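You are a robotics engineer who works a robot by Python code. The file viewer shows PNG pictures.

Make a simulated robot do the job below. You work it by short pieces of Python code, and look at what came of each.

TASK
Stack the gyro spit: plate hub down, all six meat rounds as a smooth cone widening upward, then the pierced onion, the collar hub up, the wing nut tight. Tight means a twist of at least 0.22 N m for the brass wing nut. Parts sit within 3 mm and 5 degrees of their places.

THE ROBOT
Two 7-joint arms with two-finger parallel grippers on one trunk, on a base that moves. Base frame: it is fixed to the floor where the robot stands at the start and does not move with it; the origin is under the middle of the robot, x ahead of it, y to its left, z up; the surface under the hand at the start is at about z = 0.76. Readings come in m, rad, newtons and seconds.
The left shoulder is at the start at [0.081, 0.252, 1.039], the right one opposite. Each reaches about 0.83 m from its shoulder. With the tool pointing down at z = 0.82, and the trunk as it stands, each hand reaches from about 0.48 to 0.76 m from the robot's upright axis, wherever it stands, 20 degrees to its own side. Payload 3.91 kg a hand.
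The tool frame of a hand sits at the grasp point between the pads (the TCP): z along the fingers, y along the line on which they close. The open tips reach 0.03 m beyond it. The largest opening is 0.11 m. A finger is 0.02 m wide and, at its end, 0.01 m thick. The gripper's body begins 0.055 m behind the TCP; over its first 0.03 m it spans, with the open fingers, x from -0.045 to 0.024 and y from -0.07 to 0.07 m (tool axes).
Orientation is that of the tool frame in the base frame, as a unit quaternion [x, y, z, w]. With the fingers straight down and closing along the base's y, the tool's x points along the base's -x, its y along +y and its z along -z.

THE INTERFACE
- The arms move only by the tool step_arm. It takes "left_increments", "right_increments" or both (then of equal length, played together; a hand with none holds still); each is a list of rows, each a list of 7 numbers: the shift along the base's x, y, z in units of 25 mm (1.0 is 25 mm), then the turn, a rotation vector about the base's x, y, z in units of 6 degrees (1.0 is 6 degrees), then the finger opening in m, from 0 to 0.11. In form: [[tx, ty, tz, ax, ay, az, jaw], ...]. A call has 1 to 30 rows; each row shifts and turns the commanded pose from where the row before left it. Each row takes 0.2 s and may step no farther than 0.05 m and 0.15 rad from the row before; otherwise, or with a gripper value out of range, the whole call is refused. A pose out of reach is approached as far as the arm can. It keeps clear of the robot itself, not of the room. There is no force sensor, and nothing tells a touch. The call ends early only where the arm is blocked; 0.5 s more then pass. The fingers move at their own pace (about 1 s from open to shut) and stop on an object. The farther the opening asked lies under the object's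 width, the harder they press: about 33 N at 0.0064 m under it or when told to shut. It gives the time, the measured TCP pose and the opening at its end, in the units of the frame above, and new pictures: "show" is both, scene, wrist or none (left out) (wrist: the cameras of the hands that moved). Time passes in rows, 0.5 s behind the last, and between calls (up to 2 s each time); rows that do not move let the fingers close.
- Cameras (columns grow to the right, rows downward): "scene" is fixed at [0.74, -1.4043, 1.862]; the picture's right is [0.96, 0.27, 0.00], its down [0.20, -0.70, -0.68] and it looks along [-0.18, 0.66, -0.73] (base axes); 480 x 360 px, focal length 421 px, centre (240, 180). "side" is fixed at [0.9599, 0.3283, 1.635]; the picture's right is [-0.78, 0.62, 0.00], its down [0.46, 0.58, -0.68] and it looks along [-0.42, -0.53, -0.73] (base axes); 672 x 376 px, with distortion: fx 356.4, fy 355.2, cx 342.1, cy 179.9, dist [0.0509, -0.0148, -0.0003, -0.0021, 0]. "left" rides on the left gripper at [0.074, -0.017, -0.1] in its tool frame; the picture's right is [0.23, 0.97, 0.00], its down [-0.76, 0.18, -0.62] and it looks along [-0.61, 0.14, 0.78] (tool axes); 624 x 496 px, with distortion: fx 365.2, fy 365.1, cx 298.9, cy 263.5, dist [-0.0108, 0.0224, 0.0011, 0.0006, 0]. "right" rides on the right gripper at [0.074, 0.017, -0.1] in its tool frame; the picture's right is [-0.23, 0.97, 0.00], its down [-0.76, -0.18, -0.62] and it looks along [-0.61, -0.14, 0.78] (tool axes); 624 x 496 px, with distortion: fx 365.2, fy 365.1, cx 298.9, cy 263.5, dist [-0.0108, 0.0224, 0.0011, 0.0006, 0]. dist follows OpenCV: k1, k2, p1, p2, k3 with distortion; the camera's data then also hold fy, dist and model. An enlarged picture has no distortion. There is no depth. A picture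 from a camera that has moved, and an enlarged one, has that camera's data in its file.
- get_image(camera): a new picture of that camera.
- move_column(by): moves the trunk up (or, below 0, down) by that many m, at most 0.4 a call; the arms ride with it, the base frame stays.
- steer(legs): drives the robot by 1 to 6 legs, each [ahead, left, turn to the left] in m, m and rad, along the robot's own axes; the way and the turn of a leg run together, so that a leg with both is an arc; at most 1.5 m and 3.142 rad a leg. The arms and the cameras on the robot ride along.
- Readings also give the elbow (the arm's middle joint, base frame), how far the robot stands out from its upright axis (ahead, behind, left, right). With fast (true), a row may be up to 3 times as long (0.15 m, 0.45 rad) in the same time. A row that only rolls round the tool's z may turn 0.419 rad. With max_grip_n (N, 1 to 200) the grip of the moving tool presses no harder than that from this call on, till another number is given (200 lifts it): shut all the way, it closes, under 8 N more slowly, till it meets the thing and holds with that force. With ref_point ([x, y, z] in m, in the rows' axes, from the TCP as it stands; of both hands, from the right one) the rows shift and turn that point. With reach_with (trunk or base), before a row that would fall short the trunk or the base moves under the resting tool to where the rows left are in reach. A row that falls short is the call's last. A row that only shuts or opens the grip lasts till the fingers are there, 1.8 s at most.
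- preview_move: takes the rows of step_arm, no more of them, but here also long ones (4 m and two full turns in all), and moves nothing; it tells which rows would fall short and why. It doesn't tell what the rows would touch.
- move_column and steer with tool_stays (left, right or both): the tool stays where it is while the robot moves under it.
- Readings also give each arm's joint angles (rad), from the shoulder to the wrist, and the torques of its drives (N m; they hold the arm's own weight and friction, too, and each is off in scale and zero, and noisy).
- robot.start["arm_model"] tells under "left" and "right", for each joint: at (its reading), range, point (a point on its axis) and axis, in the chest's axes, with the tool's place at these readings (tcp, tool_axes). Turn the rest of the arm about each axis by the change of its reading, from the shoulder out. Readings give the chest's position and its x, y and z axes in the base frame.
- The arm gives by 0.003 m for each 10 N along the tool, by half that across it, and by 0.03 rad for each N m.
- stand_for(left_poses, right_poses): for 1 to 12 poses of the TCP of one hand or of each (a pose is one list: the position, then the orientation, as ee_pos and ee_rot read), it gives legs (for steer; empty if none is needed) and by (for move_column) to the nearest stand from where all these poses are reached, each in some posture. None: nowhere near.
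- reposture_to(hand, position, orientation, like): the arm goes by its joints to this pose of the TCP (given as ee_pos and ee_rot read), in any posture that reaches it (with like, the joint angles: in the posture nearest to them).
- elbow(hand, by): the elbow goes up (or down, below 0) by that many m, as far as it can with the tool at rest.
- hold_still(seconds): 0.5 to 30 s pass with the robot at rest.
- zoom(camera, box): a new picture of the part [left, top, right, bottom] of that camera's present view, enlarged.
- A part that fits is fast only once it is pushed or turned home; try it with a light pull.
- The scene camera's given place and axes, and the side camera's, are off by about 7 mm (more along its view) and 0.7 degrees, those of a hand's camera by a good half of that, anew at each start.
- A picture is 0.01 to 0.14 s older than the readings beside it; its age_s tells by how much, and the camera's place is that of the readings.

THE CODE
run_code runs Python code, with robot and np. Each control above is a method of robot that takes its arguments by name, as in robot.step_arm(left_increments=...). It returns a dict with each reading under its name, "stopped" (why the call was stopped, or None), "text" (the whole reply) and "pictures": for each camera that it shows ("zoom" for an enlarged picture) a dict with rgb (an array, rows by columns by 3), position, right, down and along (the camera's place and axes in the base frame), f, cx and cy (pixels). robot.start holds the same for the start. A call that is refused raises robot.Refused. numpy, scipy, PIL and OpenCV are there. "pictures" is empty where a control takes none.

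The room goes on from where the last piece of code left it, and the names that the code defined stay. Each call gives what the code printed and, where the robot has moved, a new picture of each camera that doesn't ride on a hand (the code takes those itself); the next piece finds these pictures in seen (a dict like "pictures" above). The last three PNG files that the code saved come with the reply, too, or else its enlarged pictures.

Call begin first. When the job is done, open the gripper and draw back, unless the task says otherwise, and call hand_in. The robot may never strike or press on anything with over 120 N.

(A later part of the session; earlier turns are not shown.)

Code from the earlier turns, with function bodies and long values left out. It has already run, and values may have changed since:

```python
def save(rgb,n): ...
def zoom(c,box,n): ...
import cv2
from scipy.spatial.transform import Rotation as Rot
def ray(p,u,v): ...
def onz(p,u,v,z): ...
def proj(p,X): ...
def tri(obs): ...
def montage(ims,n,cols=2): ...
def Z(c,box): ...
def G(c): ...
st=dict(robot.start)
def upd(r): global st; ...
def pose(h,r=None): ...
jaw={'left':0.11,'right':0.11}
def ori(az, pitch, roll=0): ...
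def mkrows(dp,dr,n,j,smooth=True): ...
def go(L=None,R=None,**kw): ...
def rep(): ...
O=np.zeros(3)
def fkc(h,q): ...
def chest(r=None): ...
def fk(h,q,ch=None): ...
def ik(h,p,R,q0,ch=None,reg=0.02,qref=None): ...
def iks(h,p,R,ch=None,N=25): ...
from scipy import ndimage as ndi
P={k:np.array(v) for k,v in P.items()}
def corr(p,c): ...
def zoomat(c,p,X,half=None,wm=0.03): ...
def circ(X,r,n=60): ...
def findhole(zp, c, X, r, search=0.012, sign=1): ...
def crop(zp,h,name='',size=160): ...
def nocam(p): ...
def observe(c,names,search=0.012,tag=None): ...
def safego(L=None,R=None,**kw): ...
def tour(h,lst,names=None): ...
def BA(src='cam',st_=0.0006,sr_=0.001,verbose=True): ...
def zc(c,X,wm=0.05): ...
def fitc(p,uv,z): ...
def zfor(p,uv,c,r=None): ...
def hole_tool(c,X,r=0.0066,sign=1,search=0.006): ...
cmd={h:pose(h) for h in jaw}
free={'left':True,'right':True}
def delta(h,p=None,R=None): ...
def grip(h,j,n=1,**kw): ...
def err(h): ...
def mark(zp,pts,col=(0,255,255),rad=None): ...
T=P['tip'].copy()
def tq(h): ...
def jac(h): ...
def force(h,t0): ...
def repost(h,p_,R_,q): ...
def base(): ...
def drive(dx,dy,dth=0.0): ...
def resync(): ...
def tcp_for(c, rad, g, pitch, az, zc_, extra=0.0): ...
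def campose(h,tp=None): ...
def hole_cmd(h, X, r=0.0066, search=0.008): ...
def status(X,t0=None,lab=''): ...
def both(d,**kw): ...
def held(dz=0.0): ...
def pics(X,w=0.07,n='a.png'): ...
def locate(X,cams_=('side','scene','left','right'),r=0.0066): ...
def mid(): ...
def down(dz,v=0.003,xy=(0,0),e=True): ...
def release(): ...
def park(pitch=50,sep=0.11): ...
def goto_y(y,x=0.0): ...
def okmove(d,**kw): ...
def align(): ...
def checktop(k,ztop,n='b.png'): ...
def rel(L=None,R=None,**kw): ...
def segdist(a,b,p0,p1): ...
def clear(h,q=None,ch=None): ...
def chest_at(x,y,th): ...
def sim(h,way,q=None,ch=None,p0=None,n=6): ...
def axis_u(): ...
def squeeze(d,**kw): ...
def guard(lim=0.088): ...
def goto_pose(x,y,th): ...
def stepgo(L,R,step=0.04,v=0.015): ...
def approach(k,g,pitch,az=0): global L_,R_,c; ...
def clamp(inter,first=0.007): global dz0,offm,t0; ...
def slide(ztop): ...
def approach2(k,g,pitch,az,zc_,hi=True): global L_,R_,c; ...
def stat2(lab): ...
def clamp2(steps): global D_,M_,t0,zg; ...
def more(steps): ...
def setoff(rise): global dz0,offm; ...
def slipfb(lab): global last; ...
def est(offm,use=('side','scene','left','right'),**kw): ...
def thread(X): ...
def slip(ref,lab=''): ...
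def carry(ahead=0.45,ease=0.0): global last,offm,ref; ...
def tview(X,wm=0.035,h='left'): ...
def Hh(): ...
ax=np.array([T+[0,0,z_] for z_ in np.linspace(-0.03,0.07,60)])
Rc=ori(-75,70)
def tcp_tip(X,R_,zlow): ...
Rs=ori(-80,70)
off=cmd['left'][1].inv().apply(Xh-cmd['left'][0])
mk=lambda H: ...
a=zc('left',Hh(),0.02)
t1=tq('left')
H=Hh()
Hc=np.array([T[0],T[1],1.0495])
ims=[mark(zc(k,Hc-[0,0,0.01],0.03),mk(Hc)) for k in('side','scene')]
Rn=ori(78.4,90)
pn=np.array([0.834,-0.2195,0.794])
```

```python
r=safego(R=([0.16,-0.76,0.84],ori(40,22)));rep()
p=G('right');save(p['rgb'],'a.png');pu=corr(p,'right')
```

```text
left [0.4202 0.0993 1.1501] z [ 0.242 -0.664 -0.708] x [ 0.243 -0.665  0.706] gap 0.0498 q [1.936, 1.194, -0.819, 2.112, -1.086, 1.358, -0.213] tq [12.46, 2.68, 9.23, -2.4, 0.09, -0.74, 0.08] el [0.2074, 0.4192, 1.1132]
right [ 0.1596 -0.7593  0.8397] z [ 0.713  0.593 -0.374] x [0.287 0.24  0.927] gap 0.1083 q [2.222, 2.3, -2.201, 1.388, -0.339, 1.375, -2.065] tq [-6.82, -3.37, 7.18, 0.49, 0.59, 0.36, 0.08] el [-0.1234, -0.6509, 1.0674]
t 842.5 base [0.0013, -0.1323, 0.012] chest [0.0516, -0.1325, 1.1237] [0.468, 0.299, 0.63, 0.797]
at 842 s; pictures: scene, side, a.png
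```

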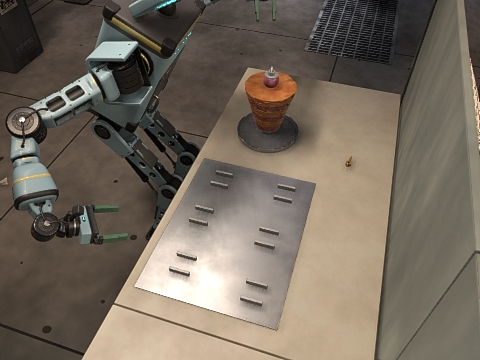

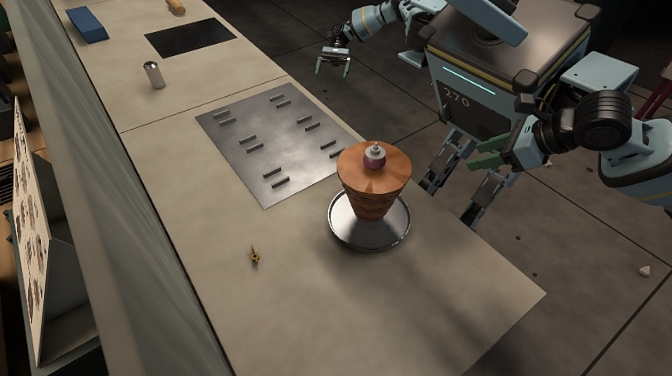

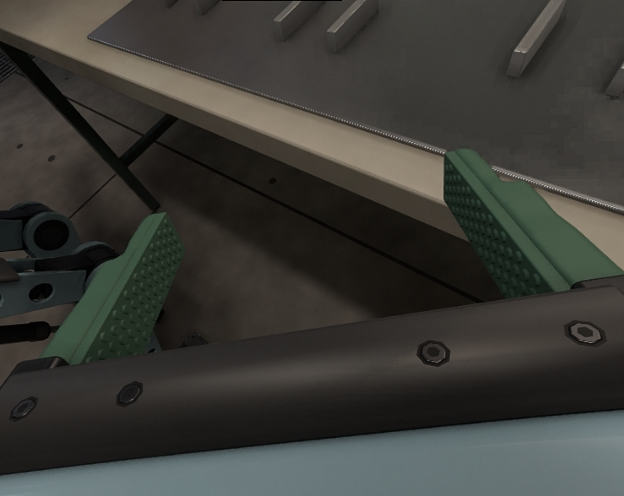

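```python
for (x,y,th) in [(0.09,-0.30,0.75),(0.10,-0.32,0.7),(0.08,-0.28,0.8),(0.11,-0.31,0.65)]:
    ch=chest_at(x,y,th)
    for o in iks('right',pn,Rn,ch,N=10)[:3]: print((x,y,th),o[0].round(2),round(o[1],2),o[2].round(2),clear('right',o[0],ch).round(3))
safego(R=([0.25,-0.72,1.0],ori(30,35)))
p1=np.array([0.45,-0.56,1.0]);R1=ori(35,85)
sol=iks('right',p1,R1,N=15)
for o in sol: print(o[0].round(2),round(o[1],2),o[2].round(2))
```

```text
(0.09, -0.3, 0.75) [ 1.83  0.85 -1.56  1.07 -1.63  1.34 -0.4 ] 0.67 [ 0.64 -0.45  1.06] [0.318 0.314 0.345]
(0.09, -0.3, 0.75) [ 1.55  0.8  -1.01  1.07  1.18 -1.54  2.7 ] 0.31 [ 0.63 -0.45  1.  ] [0.317 0.308 0.345]
(0.09, -0.3, 0.75) [ 1.34  0.61 -0.42  1.07  0.73 -1.76  2.54] 0.24 [ 0.6  -0.42  0.95] [0.297 0.286 0.345]
(0.1, -0.32, 0.7) [ 1.85  0.72 -1.57  1.   -1.63  1.35 -0.39] 0.66 [ 0.64 -0.45  1.05] [0.332 0.315 0.345]
(0.1, -0.32, 0.7) [ 1.7   0.7  -1.26  0.99  1.3  -1.47  2.73] 0.27 [ 0.64 -0.45  1.02] [0.332 0.313 0.345]
(0.1, -0.32, 0.7) [ 1.63 -0.18  1.1   0.99 -1.   -1.63  1.78] 0.22 [ 0.53 -0.25  0.98] [0.123 0.123 0.345]
(0.08, -0.28, 0.8) [ 1.9  -0.09  1.71  1.13  1.67  1.36 -1.63] 0.31 [ 0.54 -0.17  1.05] [0.057 0.057 0.345]
(0.08, -0.28, 0.8) [ 1.87 -0.1   1.65  1.13 -1.43 -1.39  1.52] 0.31 [ 0.53 -0.17  1.04] [0.056 0.056 0.345]
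(0.08, -0.28, 0.8) [ 1.64  0.97 -1.26  1.13  1.37 -1.43  2.71] 0.29 [ 0.63 -0.45  1.03] [0.301 0.309 0.345]
(0.11, -0.31, 0.65) [ 1.83  0.68 -1.54  1.01 -1.67  1.37 -0.38] 0.64 [ 0.64 -0.45  1.05] [0.334 0.316 0.345]
(0.11, -0.31, 0.65) [ 1.71  0.66 -1.27  1.01  1.29 -1.48  2.74] 0.26 [ 0.64 -0.45  1.02] [0.334 0.314 0.345]
(0.11, -0.31, 0.65) [ 1.53 -0.18  0.86  1.01 -0.8  -1.71  1.85] 0.22 [ 0.53 -0.26  0.96] [0.139 0.139 0.345]
[ 0.15  2.    0.31  1.93 -1.2   1.28 -0.14] 0.56 [ 0.15 -0.68  1.24]
[ 2.08  1.38 -1.35  1.93 -1.48  1.7  -0.04] 0.3 [ 0.17 -0.71  1.12]
[ 0.22  2.15  0.13  1.93  2.07 -1.13  2.93] 0.07 [ 0.16 -0.66  1.28]
[ 2.63 -0.38  1.97  1.93  1.21  1.29 -2.  ] 0.02 [ 0.35 -0.29  1.27]
[ 2.   -0.4   1.25  1.93 -1.53 -1.91  1.04] 0.0 [ 0.39 -0.28  1.1 ]
[ 2.   -0.4   1.25  1.93  1.61  1.91 -2.1 ] 0.0 [ 0.39 -0.28  1.1 ]
at 845 s; pictures: scene, side
```

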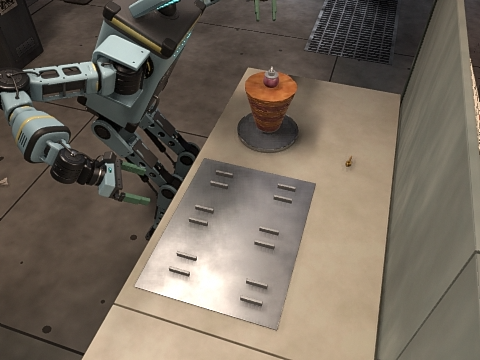

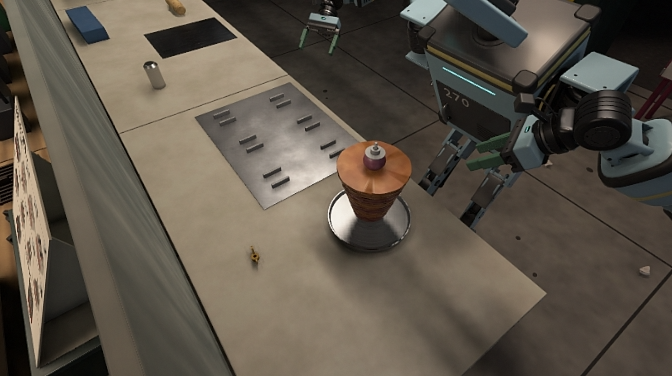

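```python
safego(L=([0.40,0.14,1.19],ori(-70,40)))
goto_y(-0.32,0.0);print(guard())
p1=np.array([0.46,-0.72,1.02]);R1=ori(38,75)
q,e,m=ik('right',p1,R1,np.array([2.08,1.2,-1.35,1.9,-1.48,1.6,-0.04]));print(q,e,m)
repost('right',p1,R1,q);rep()
drive(0,0,0.7-base()[2]);print(guard())
b=base();d=Rot.from_euler('z',-b[2]).apply([0.085-b[0],-0.32-b[1],0]);r=drive(d[0],d[1],0);print(guard());rep()
```

```text
base [-0.0066 -0.3204 -0.005 ] (array([ 0.1,  0.4, -0.9]), array([ 0.16,  0.04, -0.14])) (array([-0.1, -0.4, -0.9]), array([ 0.01, -0.04,  0.14]))
[0.358 0.626]
[ 2.0402  1.3608 -1.2497  1.9525 -1.4511  1.5782 -0.0599] 0.00010875543859321003 0.4289616178822646
left [ 0.4016 -0.0534  1.1893] z [ 0.25  -0.721 -0.646] x [ 0.211 -0.61   0.764] gap 0.0498 q [1.929, 1.316, -0.719, 2.066, -0.923, 1.381, -0.309] tq [9.9, 3.59, 8.68, -2.81, 0.18, -0.86, 0.06] el [0.176, 0.2473, 1.1207]
right [ 0.4594 -0.7198  1.0205] z [ 0.207  0.161 -0.965] x [0.76  0.595 0.262] gap 0.1083 q [1.976, 1.36, -1.182, 1.957, -1.457, 1.587, -0.059] tq [9.54, 0.97, 7.85, -0.34, -0.03, -0.29, 0.0] el [0.1605, -0.8937, 1.1146]
t 851.5 base [-0.0066, -0.3208, -0.005] chest [0.0491, -0.3217, 1.1234] [0.531, 0.299, 0.644, 0.641]
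base [-0.0036 -0.3208  0.686 ] (array([ 1.8, -0.6, -1. ]), array([ 0.1 ,  0.15, -0.18])) (array([-1.8,  0.6, -0.3]), array([0.3 , 0.04, 0.18]))
[0.613 0.308]
base [ 0.0854 -0.3185  0.684 ] (array([ 0.2, -0.6, -0.1]), array([ 0.1 ,  0.15, -0.18])) (array([-0.2,  0.6, -0.3]), array([0.3 , 0.04, 0.18]))
[0.525 0.345]
left [0.2268 0.1418 1.1898] z [ 0.651 -0.398 -0.646] x [ 0.551 -0.337  0.763] gap 0.0498 q [1.929, 1.316, -0.719, 2.066, -0.923, 1.381, -0.309] tq [9.97, 3.42, 8.89, -2.46, 0.15, -0.71, 0.08] el [-0.1422, 0.2304, 1.1233]
right [ 0.6966 -0.3357  1.0197] z [ 0.055  0.258 -0.965] x [0.207 0.942 0.264] gap 0.1083 q [1.976, 1.361, -1.182, 1.958, -1.457, 1.585, -0.063] tq [9.58, 0.9, 7.82, -0.34, -0.08, -0.22, 0.01] el [0.5752, -0.6579, 1.115]
t 855.3 base [0.0854, -0.3185, 0.684] chest [0.1259, -0.288, 1.1233] [0.531, 0.298, 0.643, 0.642]
at 855 s; pictures: scene, side
```

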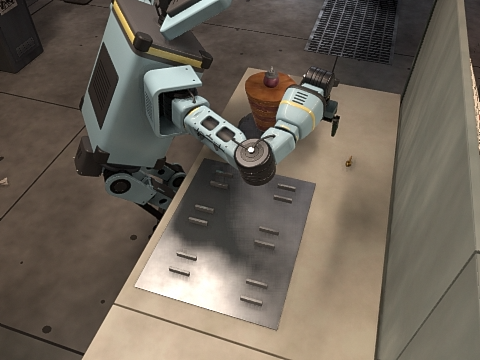

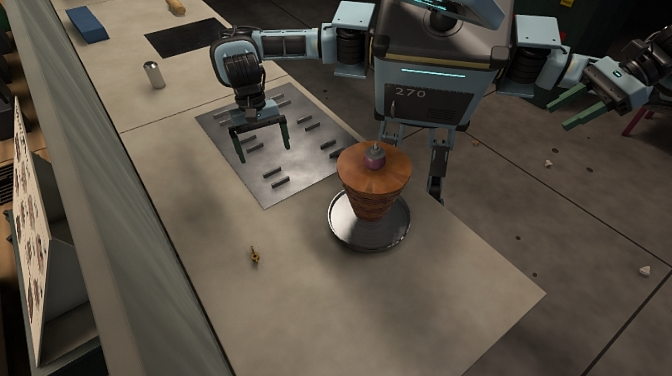

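```python
grip('right',0.045)
safego(R=(pn+[0,0,0.10],Rn),v=0.02);print(guard())
safego(R=(pn+[0,0,0.04],Rn),v=0.01);rep()
cn=P['nut']
zp,hh=hole_tool('right',cn,r=0.0044);print((onz(corr(zp,'right'),*hh['uv'],cn[2])-cn)*1000,hh['inl'])
wd=np.array([np.cos(np.radians(78.4)),np.sin(np.radians(78.4)),0])
def nutm(C,w): return [C,circ(C,0.0044),circ(C,0.0105),circ(C-[0,0,0.012],0.0105),np.array([C+[0,0,0.015]+w*s for s in np.linspace(-0.028,0.028,50)])]
a=zc('right',cn,0.035);b=zc('side',cn,0.02);c_=zc('scene',cn,0.02)
montage([mark(i,nutm(cn,wd)) for i in(a,b,c_)]+[G('right')['rgb']],'a.png')
```

```text
[0.526 0.311]
left [0.2265 0.1417 1.1899] z [ 0.651 -0.398 -0.646] x [ 0.551 -0.337  0.763] gap 0.0498 q [1.929, 1.316, -0.719, 2.066, -0.923, 1.381, -0.309] tq [9.84, 3.12, 8.82, -2.59, 0.15, -0.84, 0.04] el [-0.1402, 0.2307, 1.1212]
right [ 0.8335 -0.2191  0.8345] z [-0.004  0.007 -1.   ] x [0.203 0.979 0.007] gap 0.0452 q [1.822, 0.677, -1.353, 0.923, -1.756, 1.497, -0.452] tq [18.21, 1.8, 6.19, 1.54, -0.15, -0.03, 0.09] el [0.6277, -0.4464, 1.0526]
t 861.3 base [0.0858, -0.3185, 0.684] chest [0.1256, -0.288, 1.1233] [0.737, 0.299, 0.644, 0.506]
[0.7875 0.7174 0.    ] 1.0
at 861 s; pictures: scene, side, a.png
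```

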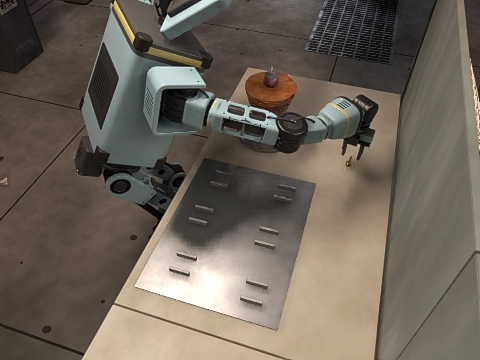

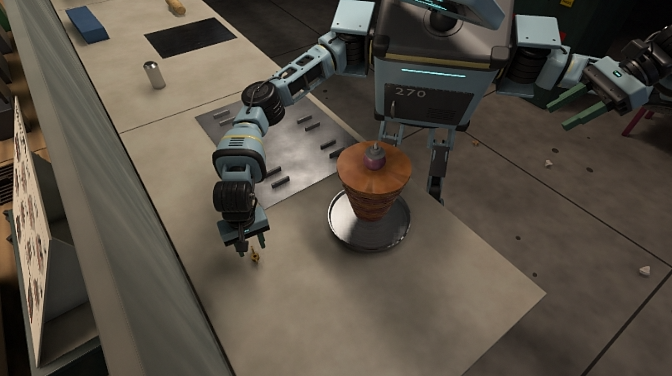

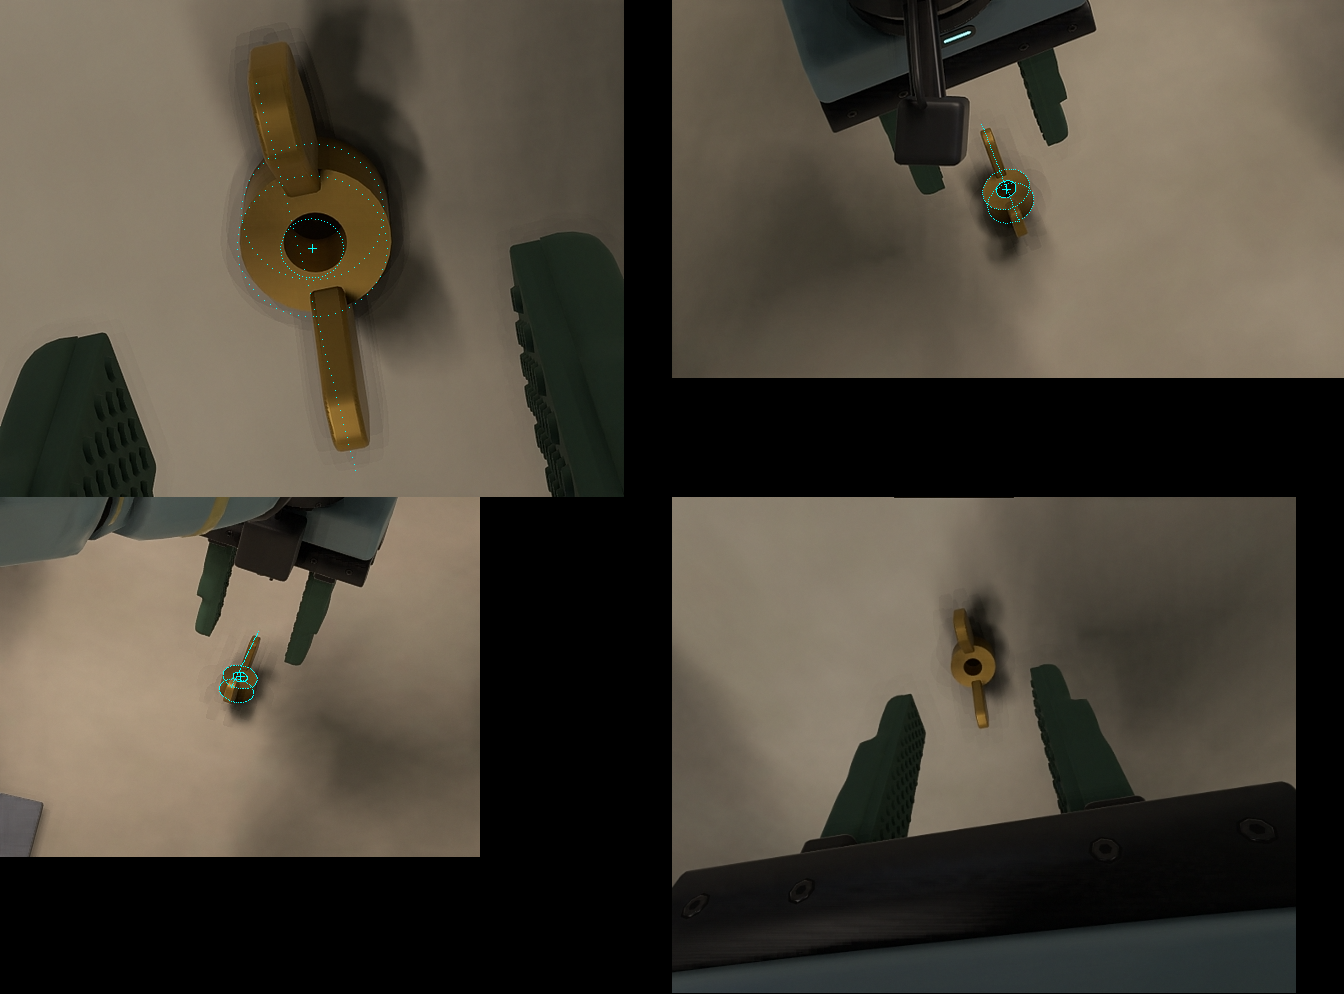

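```python
go(R=(pn+[0.0004,0.0003,0.01],Rn),v=0.006);go(R=(pn+[0.0004,0.0003,0],Rn),v=0.003);print(err('right'))
def nut_in_tool(X):
    Xh,hh,q=hole_cmd('right',X,r=0.0044,search=0.004);return cmd['right'][1].inv().apply(Xh-cmd['right'][0]),Xh,hh
for i in range(2):
    o,Xh,hh=nut_in_tool(cn);print(o*1000,hh['inl'],hh['r'],err('right'))
    if np.abs(o[:2]).max()>0.0004:
        d=cmd['right'][1].apply([o[0],o[1],0]);rel(R=(d,O),n=2)
o,Xh,hh=nut_in_tool(cn);print(o*1000,pose('right')[0])
grip('right',0.0,max_grip_n=25);print(st['right_finger_gap'],err('right'))
offn,Xh,hh=nut_in_tool(cn);print(offn*1000,hh['inl'],pose('right')[0])
a=tview(Xh,0.03,'right')
rel(R=([0,0,0.04],O),v=0.008);H=cmd['right'][0]+cmd['right'][1].apply(offn);o,_,hh=nut_in_tool(H);print(o*1000,st['right_finger_gap'])
b=tview(H,0.03,'right')
montage([mark(a,nutm(Xh,wd)),mark(b,nutm(H,wd)),zc('side',H,0.03)['rgb'],zc('scene',H,0.03)['rgb']],'a.png')
```

```text
(array([0.6, 0.3, 0.2]), array([-0.06,  0.07, -0.13]))
[ 1.6252 -0.0688 21.1272] 1.0 0.004378584239071147 (array([0.6, 0.3, 0.2]), array([-0.06,  0.07, -0.13]))
[ 0.9094  0.3852 21.1386] 1.0 0.004390772527556147 (array([-1. , -0.9,  0. ]), array([-0.05,  0.06, -0.11]))
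[-0.8163 -1.0198 21.2697] [ 0.8367 -0.2172  0.7947]
0.0199 (array([ 1.1, -0.1,  0.6]), array([-0.03,  0.04, -0.07]))
[-0.973   0.2581 21.413 ] 0.95 [ 0.8368 -0.2171  0.7949]
[-6.1585  3.4777 21.4156] 0.0199
at 869 s; pictures: scene, side, a.png
```

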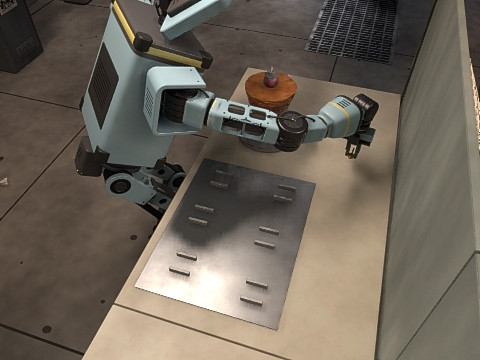

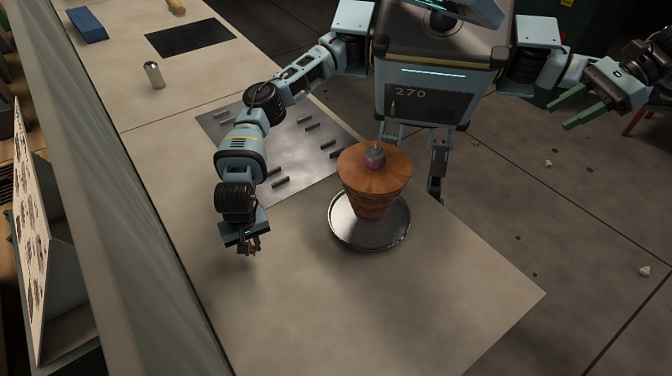

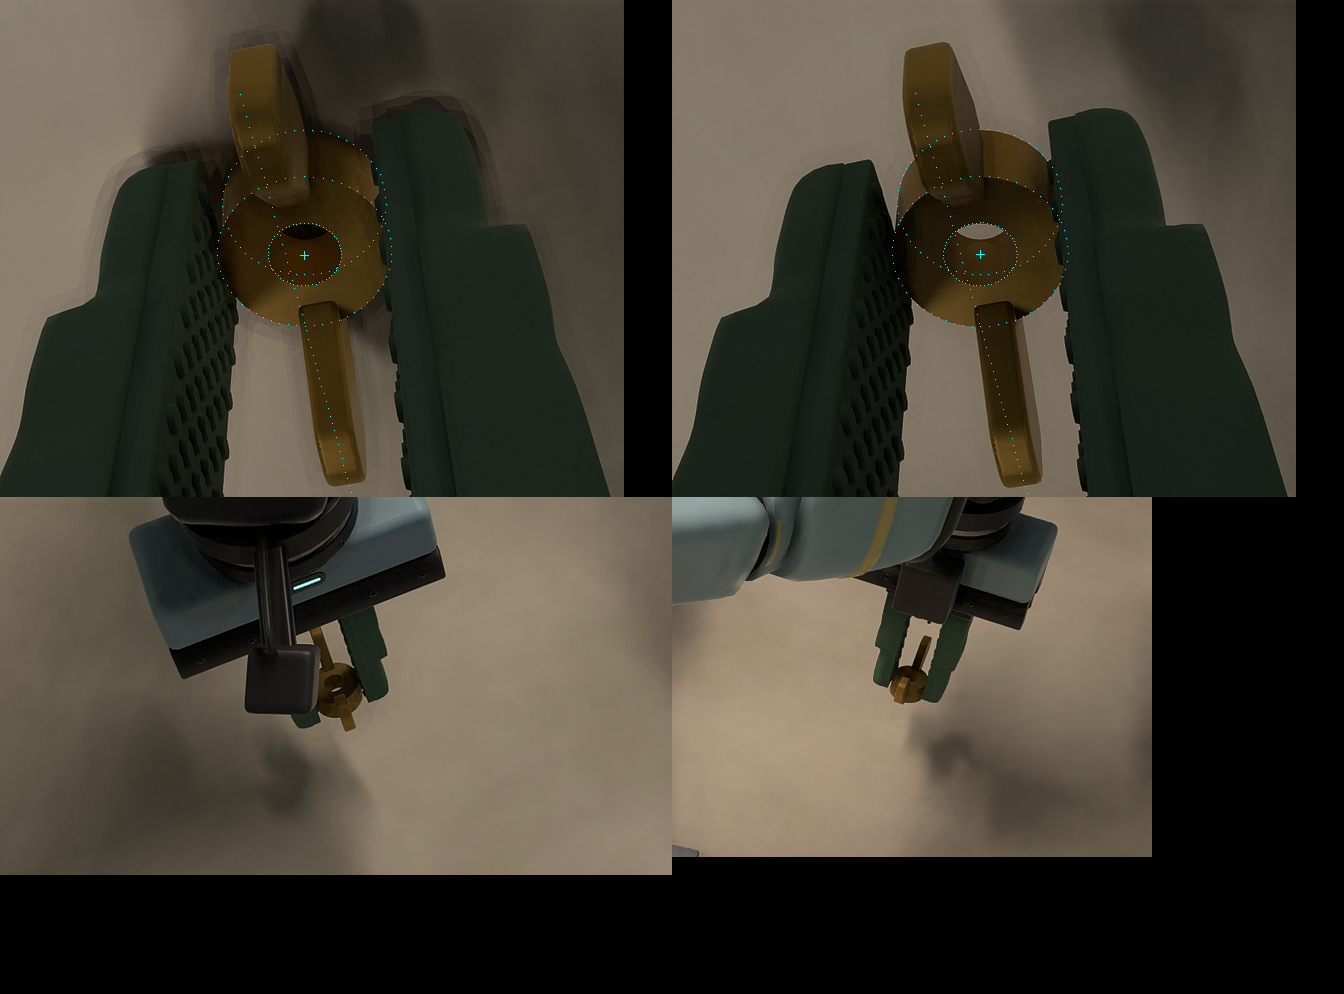

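```python
safego(R=([0.80,-0.26,0.93],Rn),v=0.02);print(guard())
safego(R=([0.69,-0.36,1.02],Rn),v=0.02);print(guard())
b=base();d=Rot.from_euler('z',-b[2]).apply([0.0-b[0],-0.30-b[1],0]);drive(d[0],d[1],0);print(guard())
def column(by):
    z0={h:pose(h)[0][2] for h in jaw};upd(robot.move_column(by=by))
    for h in jaw: cmd[h]=pose(h)
    print(st['chest position'],st['trunk travel left (down, up)'],{h:round(pose(h)[0][2]-z0[h],3) for h in jaw})
drive(0,0,-base()[2]);print(guard())
column(0.13);rep()
```

```text
[0.525 0.326]
[0.525 0.331]
base [-0.0003 -0.2992  0.68  ] (array([ 1.1, -0.1, -0.5]), array([ 0.15,  0.13, -0.21])) (array([-1.1,  0.1, -0.4]), array([ 0.06, -0.22,  0.21]))
[0.615 0.276]
base [-0.0012 -0.309   0.014 ] (array([ 1.5, -0.5, -0.4]), array([ 0.2 , -0.01, -0.2 ])) (array([-1.5,  0.5, -1. ]), array([-0.05, -0.12,  0.2 ]))
[0.372 0.602]
[-0.0108, -0.3034, 1.2569] [-0.507, 0.007] {'left': np.float64(0.127), 'right': np.float64(0.127)}
left [ 0.3994 -0.0308  1.317 ] z [ 0.258 -0.718 -0.646] x [ 0.218 -0.608  0.763] gap 0.0498 q [1.41, 1.089, -0.536, 1.901, -1.115, 1.518, -0.325] tq [13.69, 5.48, 9.41, -1.37, 0.26, -0.62, 0.09] el [0.1724, 0.2385, 1.23]
right [ 0.4461 -0.7096  1.1453] z [-0.005 -0.004 -1.   ] x [ 0.763  0.646 -0.006] gap 0.0199 q [1.449, 1.08, -0.946, 1.691, -1.663, 1.965, -0.141] tq [13.01, 2.73, 7.59, 1.21, -0.05, 0.1, 0.09] el [0.1884, -0.8349, 1.221]
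t 879.8 base [-0.0012, -0.3091, 0.014] chest [-0.0108, -0.3034, 1.2569] [0.538, 0.28, 0.619, 0.61]
at 880 s; pictures: scene, side
```

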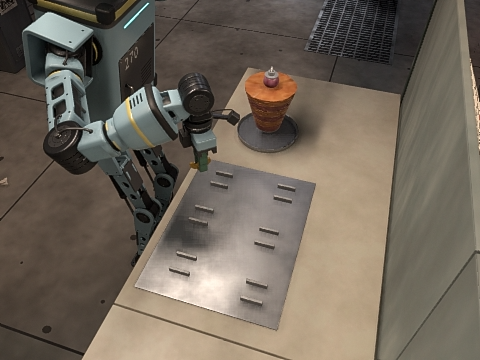

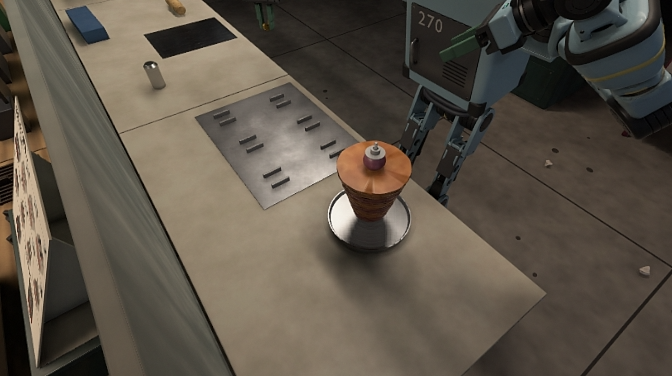

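```python
goto_y(-0.13,0.05);print(guard())
Rt=ori(30,90);pt=np.array([T[0],T[1],1.13])
for o in iks('right',pt-[0,0,0.035],Rt,N=25)[:6]: print(o[0].round(2),round(o[1],2),o[2].round(2))
safego(L=([0.48,0.16,1.15],ori(-85,15)));print(guard())
safego(L=([0.49,0.06,1.01],ori(-88,-8)));print(guard())
upd(robot.elbow(hand='right',by=0.12));rep()
save(G('left')['rgb'],'a.png')
```

```text
base [ 0.0542 -0.1241 -0.004 ] (array([-0.1,  1. ,  3. ]), array([ 0.14, -0.21,  0.09])) (array([ 0.1, -1. ,  3. ]), array([ 0.01, -0.36, -0.09]))
[0.541 0.491]
[ 1.94  0.2  -1.77  1.52 -1.35  1.43  0.76] 0.57 [ 0.39 -0.41  1.32]
[ 1.88  0.2  -1.68  1.52  1.72 -1.5  -2.37] 0.5 [ 0.39 -0.41  1.3 ]
[0.492 0.491]
[0.375 0.491]
left [0.4908 0.058  1.0116] z [ 0.037 -0.99   0.139] x [-0.004  0.139  0.99 ] gap 0.0498 q [0.487, 0.623, -0.407, 1.487, -0.738, 1.251, -1.595] tq [14.47, 8.68, 8.12, 2.64, 0.92, 0.13, 0.1] el [0.1838, 0.3142, 1.0029]
right [ 0.4938 -0.5361  1.148 ] z [ 0.001 -0.004 -1.   ] x [ 0.773  0.634 -0.001] gap 0.0199 q [2.334, 1.094, -2.135, 1.691, -1.311, 1.536, -0.178] tq [12.99, -6.41, 8.22, -1.33, -0.23, 0.1, 0.08] el [0.211, -0.6606, 1.3436]
t 889.3 base [0.0542, -0.124, -0.006] chest [0.0426, -0.1224, 1.2574] [0.536, 0.28, 0.512, 0.611]
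at 889 s; pictures: scene, side, a.png
```

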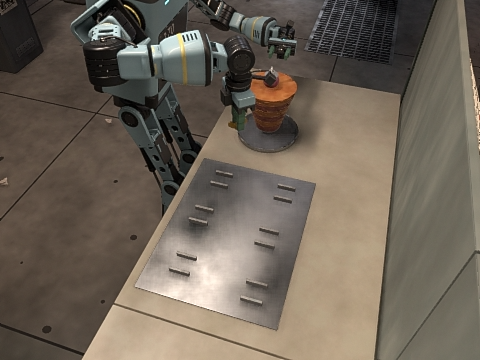

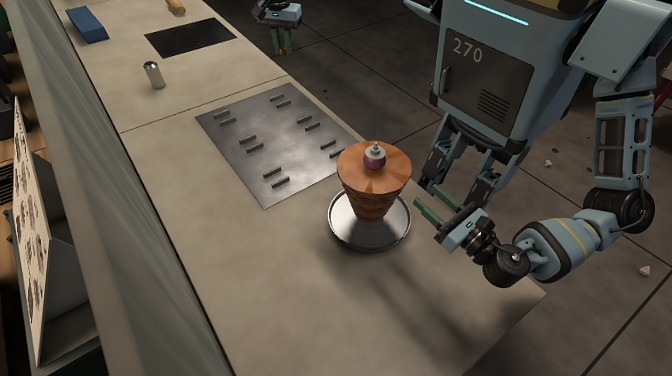

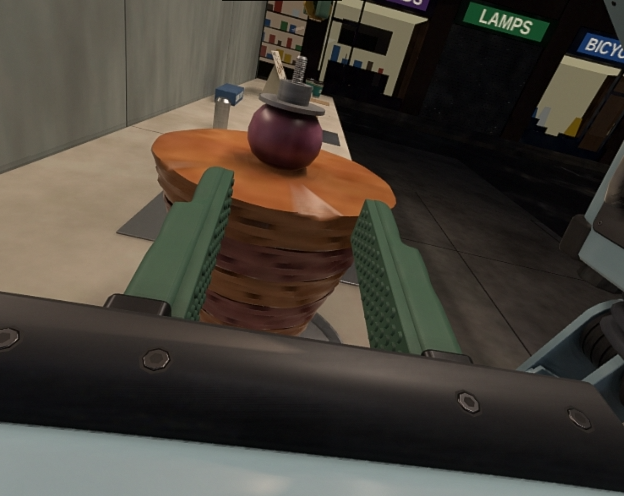

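```python
for h in jaw: cmd[h]=(np.array([cmd[h][0][0],cmd[h][0][1],(cmd[h][0][2]+pose(h)[0][2])/2]),cmd[h][1])
safego(R=([0.50,-0.30,1.145],ori(55,90)),v=0.02)
safego(R=([T[0],T[1],1.135],ori(68,90)),v=0.015)
go(R=([T[0],T[1],1.119],ori(68,90)),v=0.004);rep()
def upr(p,X,wm=0.03):
    # enlarged left view, turned upright
    z_=zc('left',X,wm);a,b=proj(z_,[X,X+[0,0,0.01]]);ang=np.degrees(np.arctan2(*(b-a)[::-1]))+90
    return z_,cv2.getRotationMatrix2D((float(a[0]),float(a[1])),ang,1)
def lview(X,wm=0.03,marks=None):
    z_,M=upr(None,X,wm);im=mark(z_,marks) if marks else z_['rgb'];u=proj(z_,X)[0]
    M[:,2]+=np.array([312,248])-u;return cv2.warpAffine(im,M,(624,496))
def roll(deg,dz=0,n=None,**kw):
    return rel(R=([0,0,dz],[0,0,np.radians(deg)]),n=n or max(2,int(abs(deg)/8)+2),**kw)
def az_now(): x=cmd['right'][1].as_matrix()[:,0];return np.degrees(np.arctan2(x[1],x[0]))
print(rel(R=(O,[0,0,np.radians(100)]),preview=True)['text']);print(rel(R=(O,[0,0,np.radians(-110)]),preview=True)['text'])
ims=[];VW={}
for dg in (0,90,-180):
    if dg: roll(dg)
    print(az_now(),err('right'),st['right_joint angles'],st['right_elbow'])
    X=T+[0,0,0.015];VW[round(az_now())]=(zc('left',X,0.03),zc('side',X,0.02),zc('scene',X,0.02),pose('right'))
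    ims.append(lview(X,0.03,[ax]))
montage(ims+[mark(v[1],[ax])[:,24:648] for v in VW.values()],'a.png',3)
```

```text
left [0.4909 0.0583 1.0121] z [ 0.038 -0.989  0.142] x [-0.005  0.142  0.99 ] gap 0.0498 q [0.489, 0.625, -0.407, 1.491, -0.738, 1.25, -1.593] tq [13.68, 8.07, 7.43, 2.4, 0.88, 0.32, 0.07] el [0.1838, 0.3142, 1.0029]
right [ 0.5039 -0.1278  1.1221] z [ 0.007  0.    -1.   ] x [0.38  0.925 0.003] gap 0.0199 q [2.117, 0.161, -1.923, 1.506, -1.159, 1.33, 0.038] tq [16.71, 0.69, 7.16, -2.82, -0.17, -0.01, 0.02] el [0.3722, -0.3988, 1.3722]
t 897.2 base [0.0542, -0.124, -0.006] chest [0.0427, -0.1218, 1.2557] [0.516, 0.28, 0.513, 0.347]
every row is in reach
every row is in reach
67.93323269138234 (array([ 2. , -0.4,  2.5]), array([ 0.  , -0.33, -0.27])) [2.117, 0.161, -1.923, 1.506, -1.159, 1.33, 0.038] [0.3722, -0.3988, 1.3722]
157.91707105249628 (array([ 0.8, -0.7,  1.5]), array([ 0.13,  0.05, -0.06])) [1.995, 0.195, -1.761, 1.506, -1.292, 1.456, -1.494] [0.3794, -0.4137, 1.3383]
-22.11841070436879 (array([ 0.6, -0.8,  1. ]), array([ 0.11,  0.1 , -0.14])) [2.255, 0.094, -2.115, 1.504, -0.963, 1.192, 1.52] [0.3564, -0.3846, 1.4096]
at 905 s; pictures: scene, side, a.png
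```

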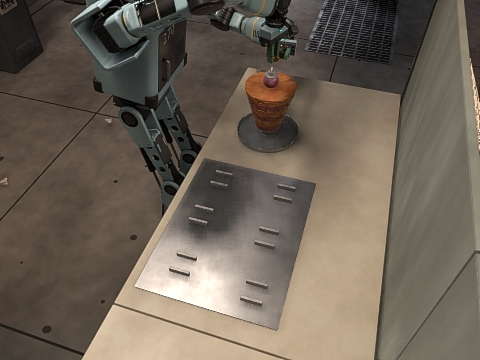

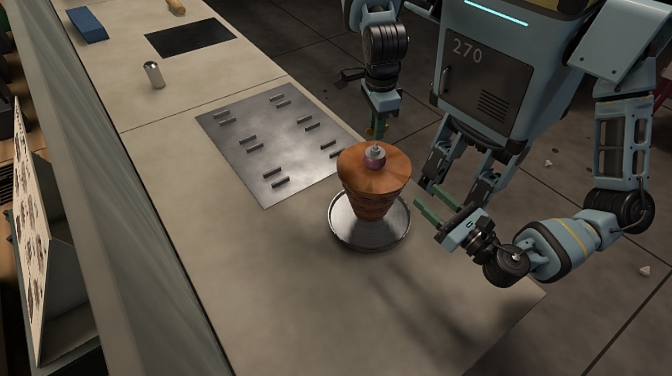

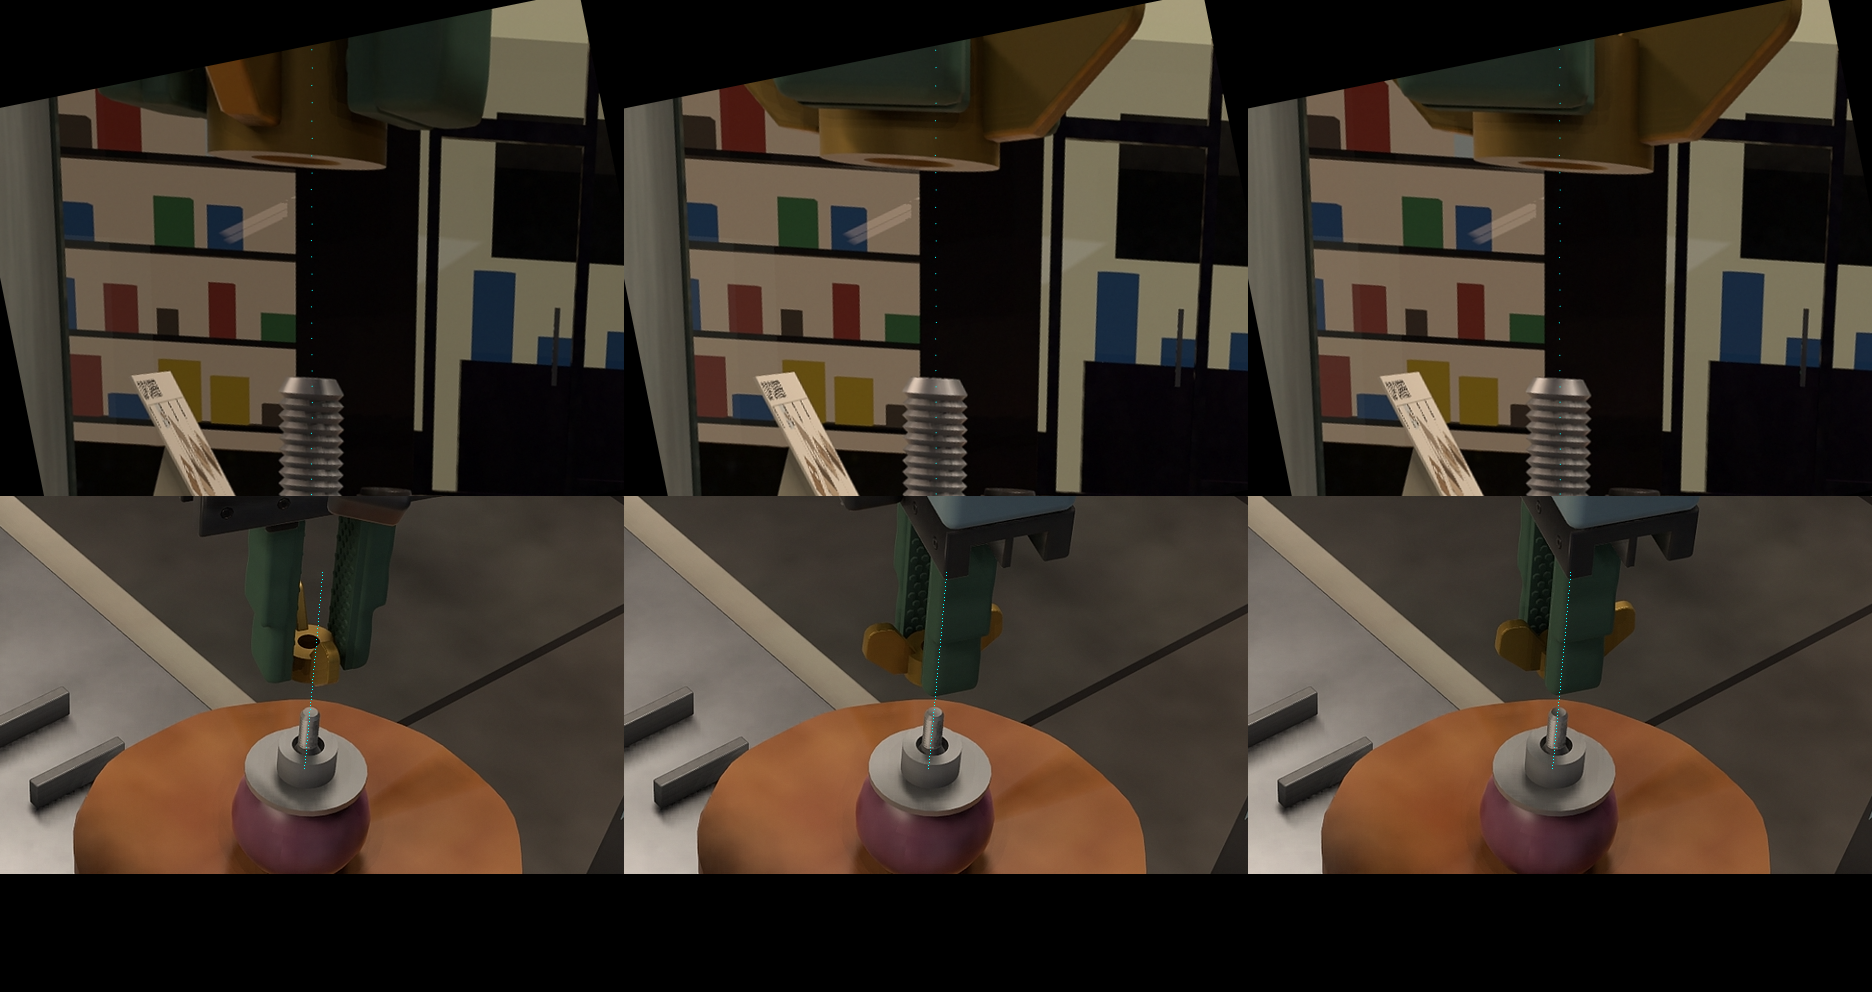

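```python
offn=np.array([-0.0018,0,0.0214])
def Hn(): return pose('right')[0]+pose('right')[1].apply(offn)
roll(85)
Rr=cmd['right'][1]
for i in range(2):
    d=T+[0,0,0.012+0.009-0.005*i]-Hn();rel(R=(d*[0.8,0.8,1],O),v=0.004);print(((Hn()-T)*1000).round(1))
def nutlook(n='a.png'):
    H=Hn();zp,hh=hole_tool('side',H,r=0.0044,search=0.004);q=corr(zp,'side');Xs=onz(q,*hh['uv'],H[2])
    print('tcp',((H-T)*1000).round(1),'side',((Xs-T)*1000).round(1),hh['inl'],'perp',((Xs-T)@[-0.704,0.710,0]*1000).round(1))
    a=lview(T+[0,0,0.002],0.02,[ax]);b=mark(zc('side',T+[0,0,0.005],0.012),[ax,circ(Xs,0.0044)])
    c_=zc('right',T,0.03);montage([a,b[:,24:648],mark(c_,[ax,circ(Hc-[0,0,0.0123],0.025),circ(H,0.0044)])],n,3)
nutlook()
```

```text
[-0.3 -1.5 19.8]
[-1.4  1.7 16.8]
tcp [-1.4  1.7 16.8] side [-1.1  0.8 16.8] 0.7666666666666667 perp 1.3
at 910 s; pictures: scene, side, a.png
```

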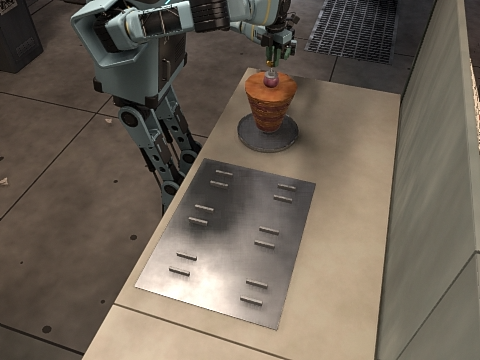

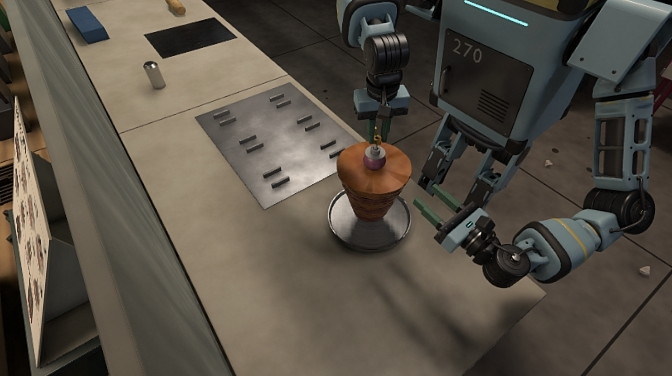

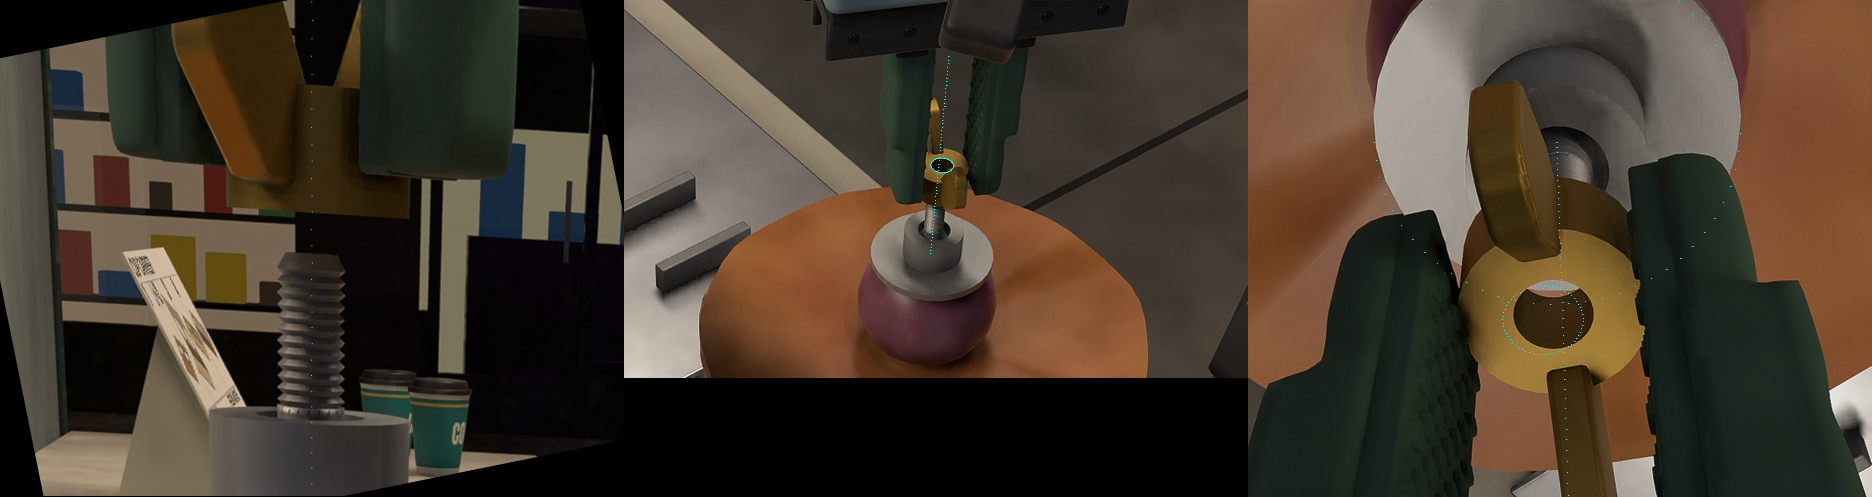

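```python
free['right']=False
rel(R=([0.0005,-0.0008,-0.002],O),n=3);nutlook()
```

```text
tcp [ 0.6  0.1 14.7] side [-0.7 -1.  14.7] 0.7833333333333333 perp -0.3
at 911 s; pictures: scene, side, a.png
```

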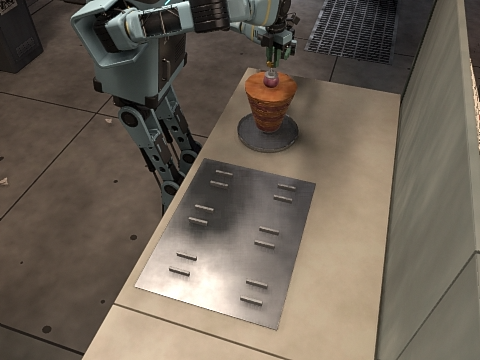

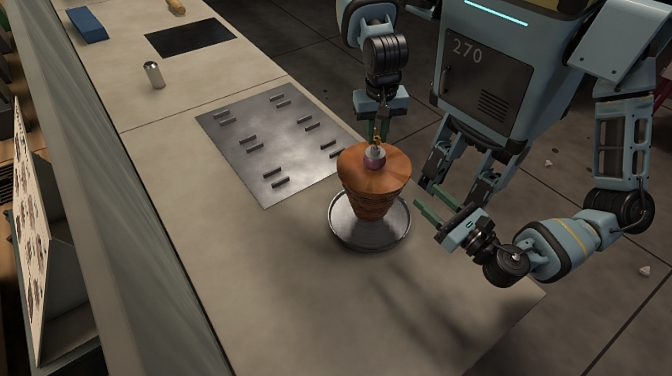

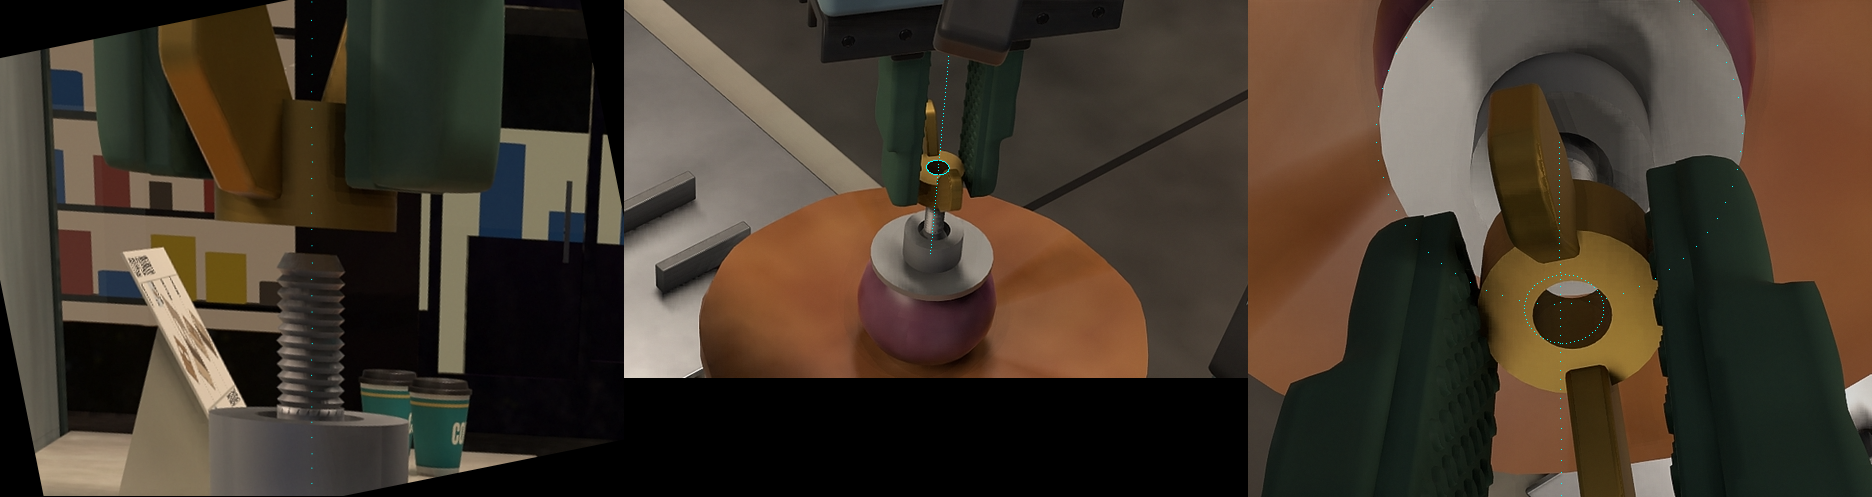

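```python
ZL=None
def nutz(show=False):
    # lower edge of the nut's body, and its sides, in the left camera (mm from the tip)
    z_=zc('left',T+[0,0,-0.004],0.02);im=z_['rgb'].astype(float)
    br=(im[...,0]>1.15*im[...,1])&(im[...,1]>1.7*im[...,2])&(im[...,0]>25)
    o=z_['position'];dv=(T-o)*[1,1,0];dv/=np.linalg.norm(dv);s=np.array([-dv[1],dv[0],0])
    def B(pts): uv=proj(z_,pts);return ndi.map_coordinates(br.astype(float),[uv[:,1]-.5,uv[:,0]-.5],order=1)>0.5
    zs=np.arange(-0.020,0.008,0.00005);out=[]
    for lat in(-0.005,0,0.005):
        base_=T+s*lat-dv*np.sqrt(0.0105**2-lat**2);b_=B(base_+zs[:,None]*[0,0,1]);b_=ndi.binary_opening(b_,np.ones(8));out.append(zs[np.argmax(b_)] if b_.any() else np.nan)
    zb=np.nanmedian(out);ls=np.arange(-0.014,0.014,0.00005);b_=B(T+[0,0,zb+0.0012]+ls[:,None]*s);b_=ndi.binary_opening(b_,np.ones(8))
    return round(zb*1000,2),(round((ls[b_].min()+ls[b_].max())/2*1000,2) if b_.any() else None),np.round(np.array(out)*1000,1)
print(nutz());t1=tq('right')
rel(R=([-0.0003,0,-0.0015],O),n=2);print(nutz(),err('right')[0],force('right',t1))
for i in range(5):
    rel(R=([0,0,-0.001],O),n=2);F=force('right',t1);print(nutz(),err('right')[0],F,tq('right')[6])
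    if F[2]>3: break
nutlook()
```

```text
(np.float64(4.3), np.float64(0.65), array([4.2, 4.3, 4.3]))
(np.float64(2.75), np.float64(0.35), array([2.8, 2.8, 2.9])) [0.5 0.7 0.8] [-0.  -0.1  0.1]
(np.float64(1.25), np.float64(0.45), array([1.3, 1.3, 1.4])) [-0.3  0.2 -0. ] [ 0.4  0.2 -1.2] 0.07
(np.float64(0.55), np.float64(2.12), array([0.5, 0.6, 0.7])) [ 0.6 -0.4 -0.7] [ 0.8  0.4 -2. ] 0.0
(np.float64(-0.3), np.float64(2.2), array([-0.3, -0.3, -0.2])) [0.2 0.1 0.3] [ 0.2 -0.2 -0.4] 0.08
(np.float64(-1.7), np.float64(2.2), array([-1.6, -1.7, -1.7])) [ 0.3 -0.8 -0.8] [-0.  -0.2  0.2] 0.07
(np.float64(-3.0), np.float64(1.92), array([-3. , -2.9, -3. ])) [-0.8  1.1 -0.4] [ 0.9  0.3 -1.6] 0.0
tcp [-1.2  1.3  7.6] side [-1.  -0.2  7.6] 0.7 perp 0.5
at 915 s; pictures: scene, side, a.png
```

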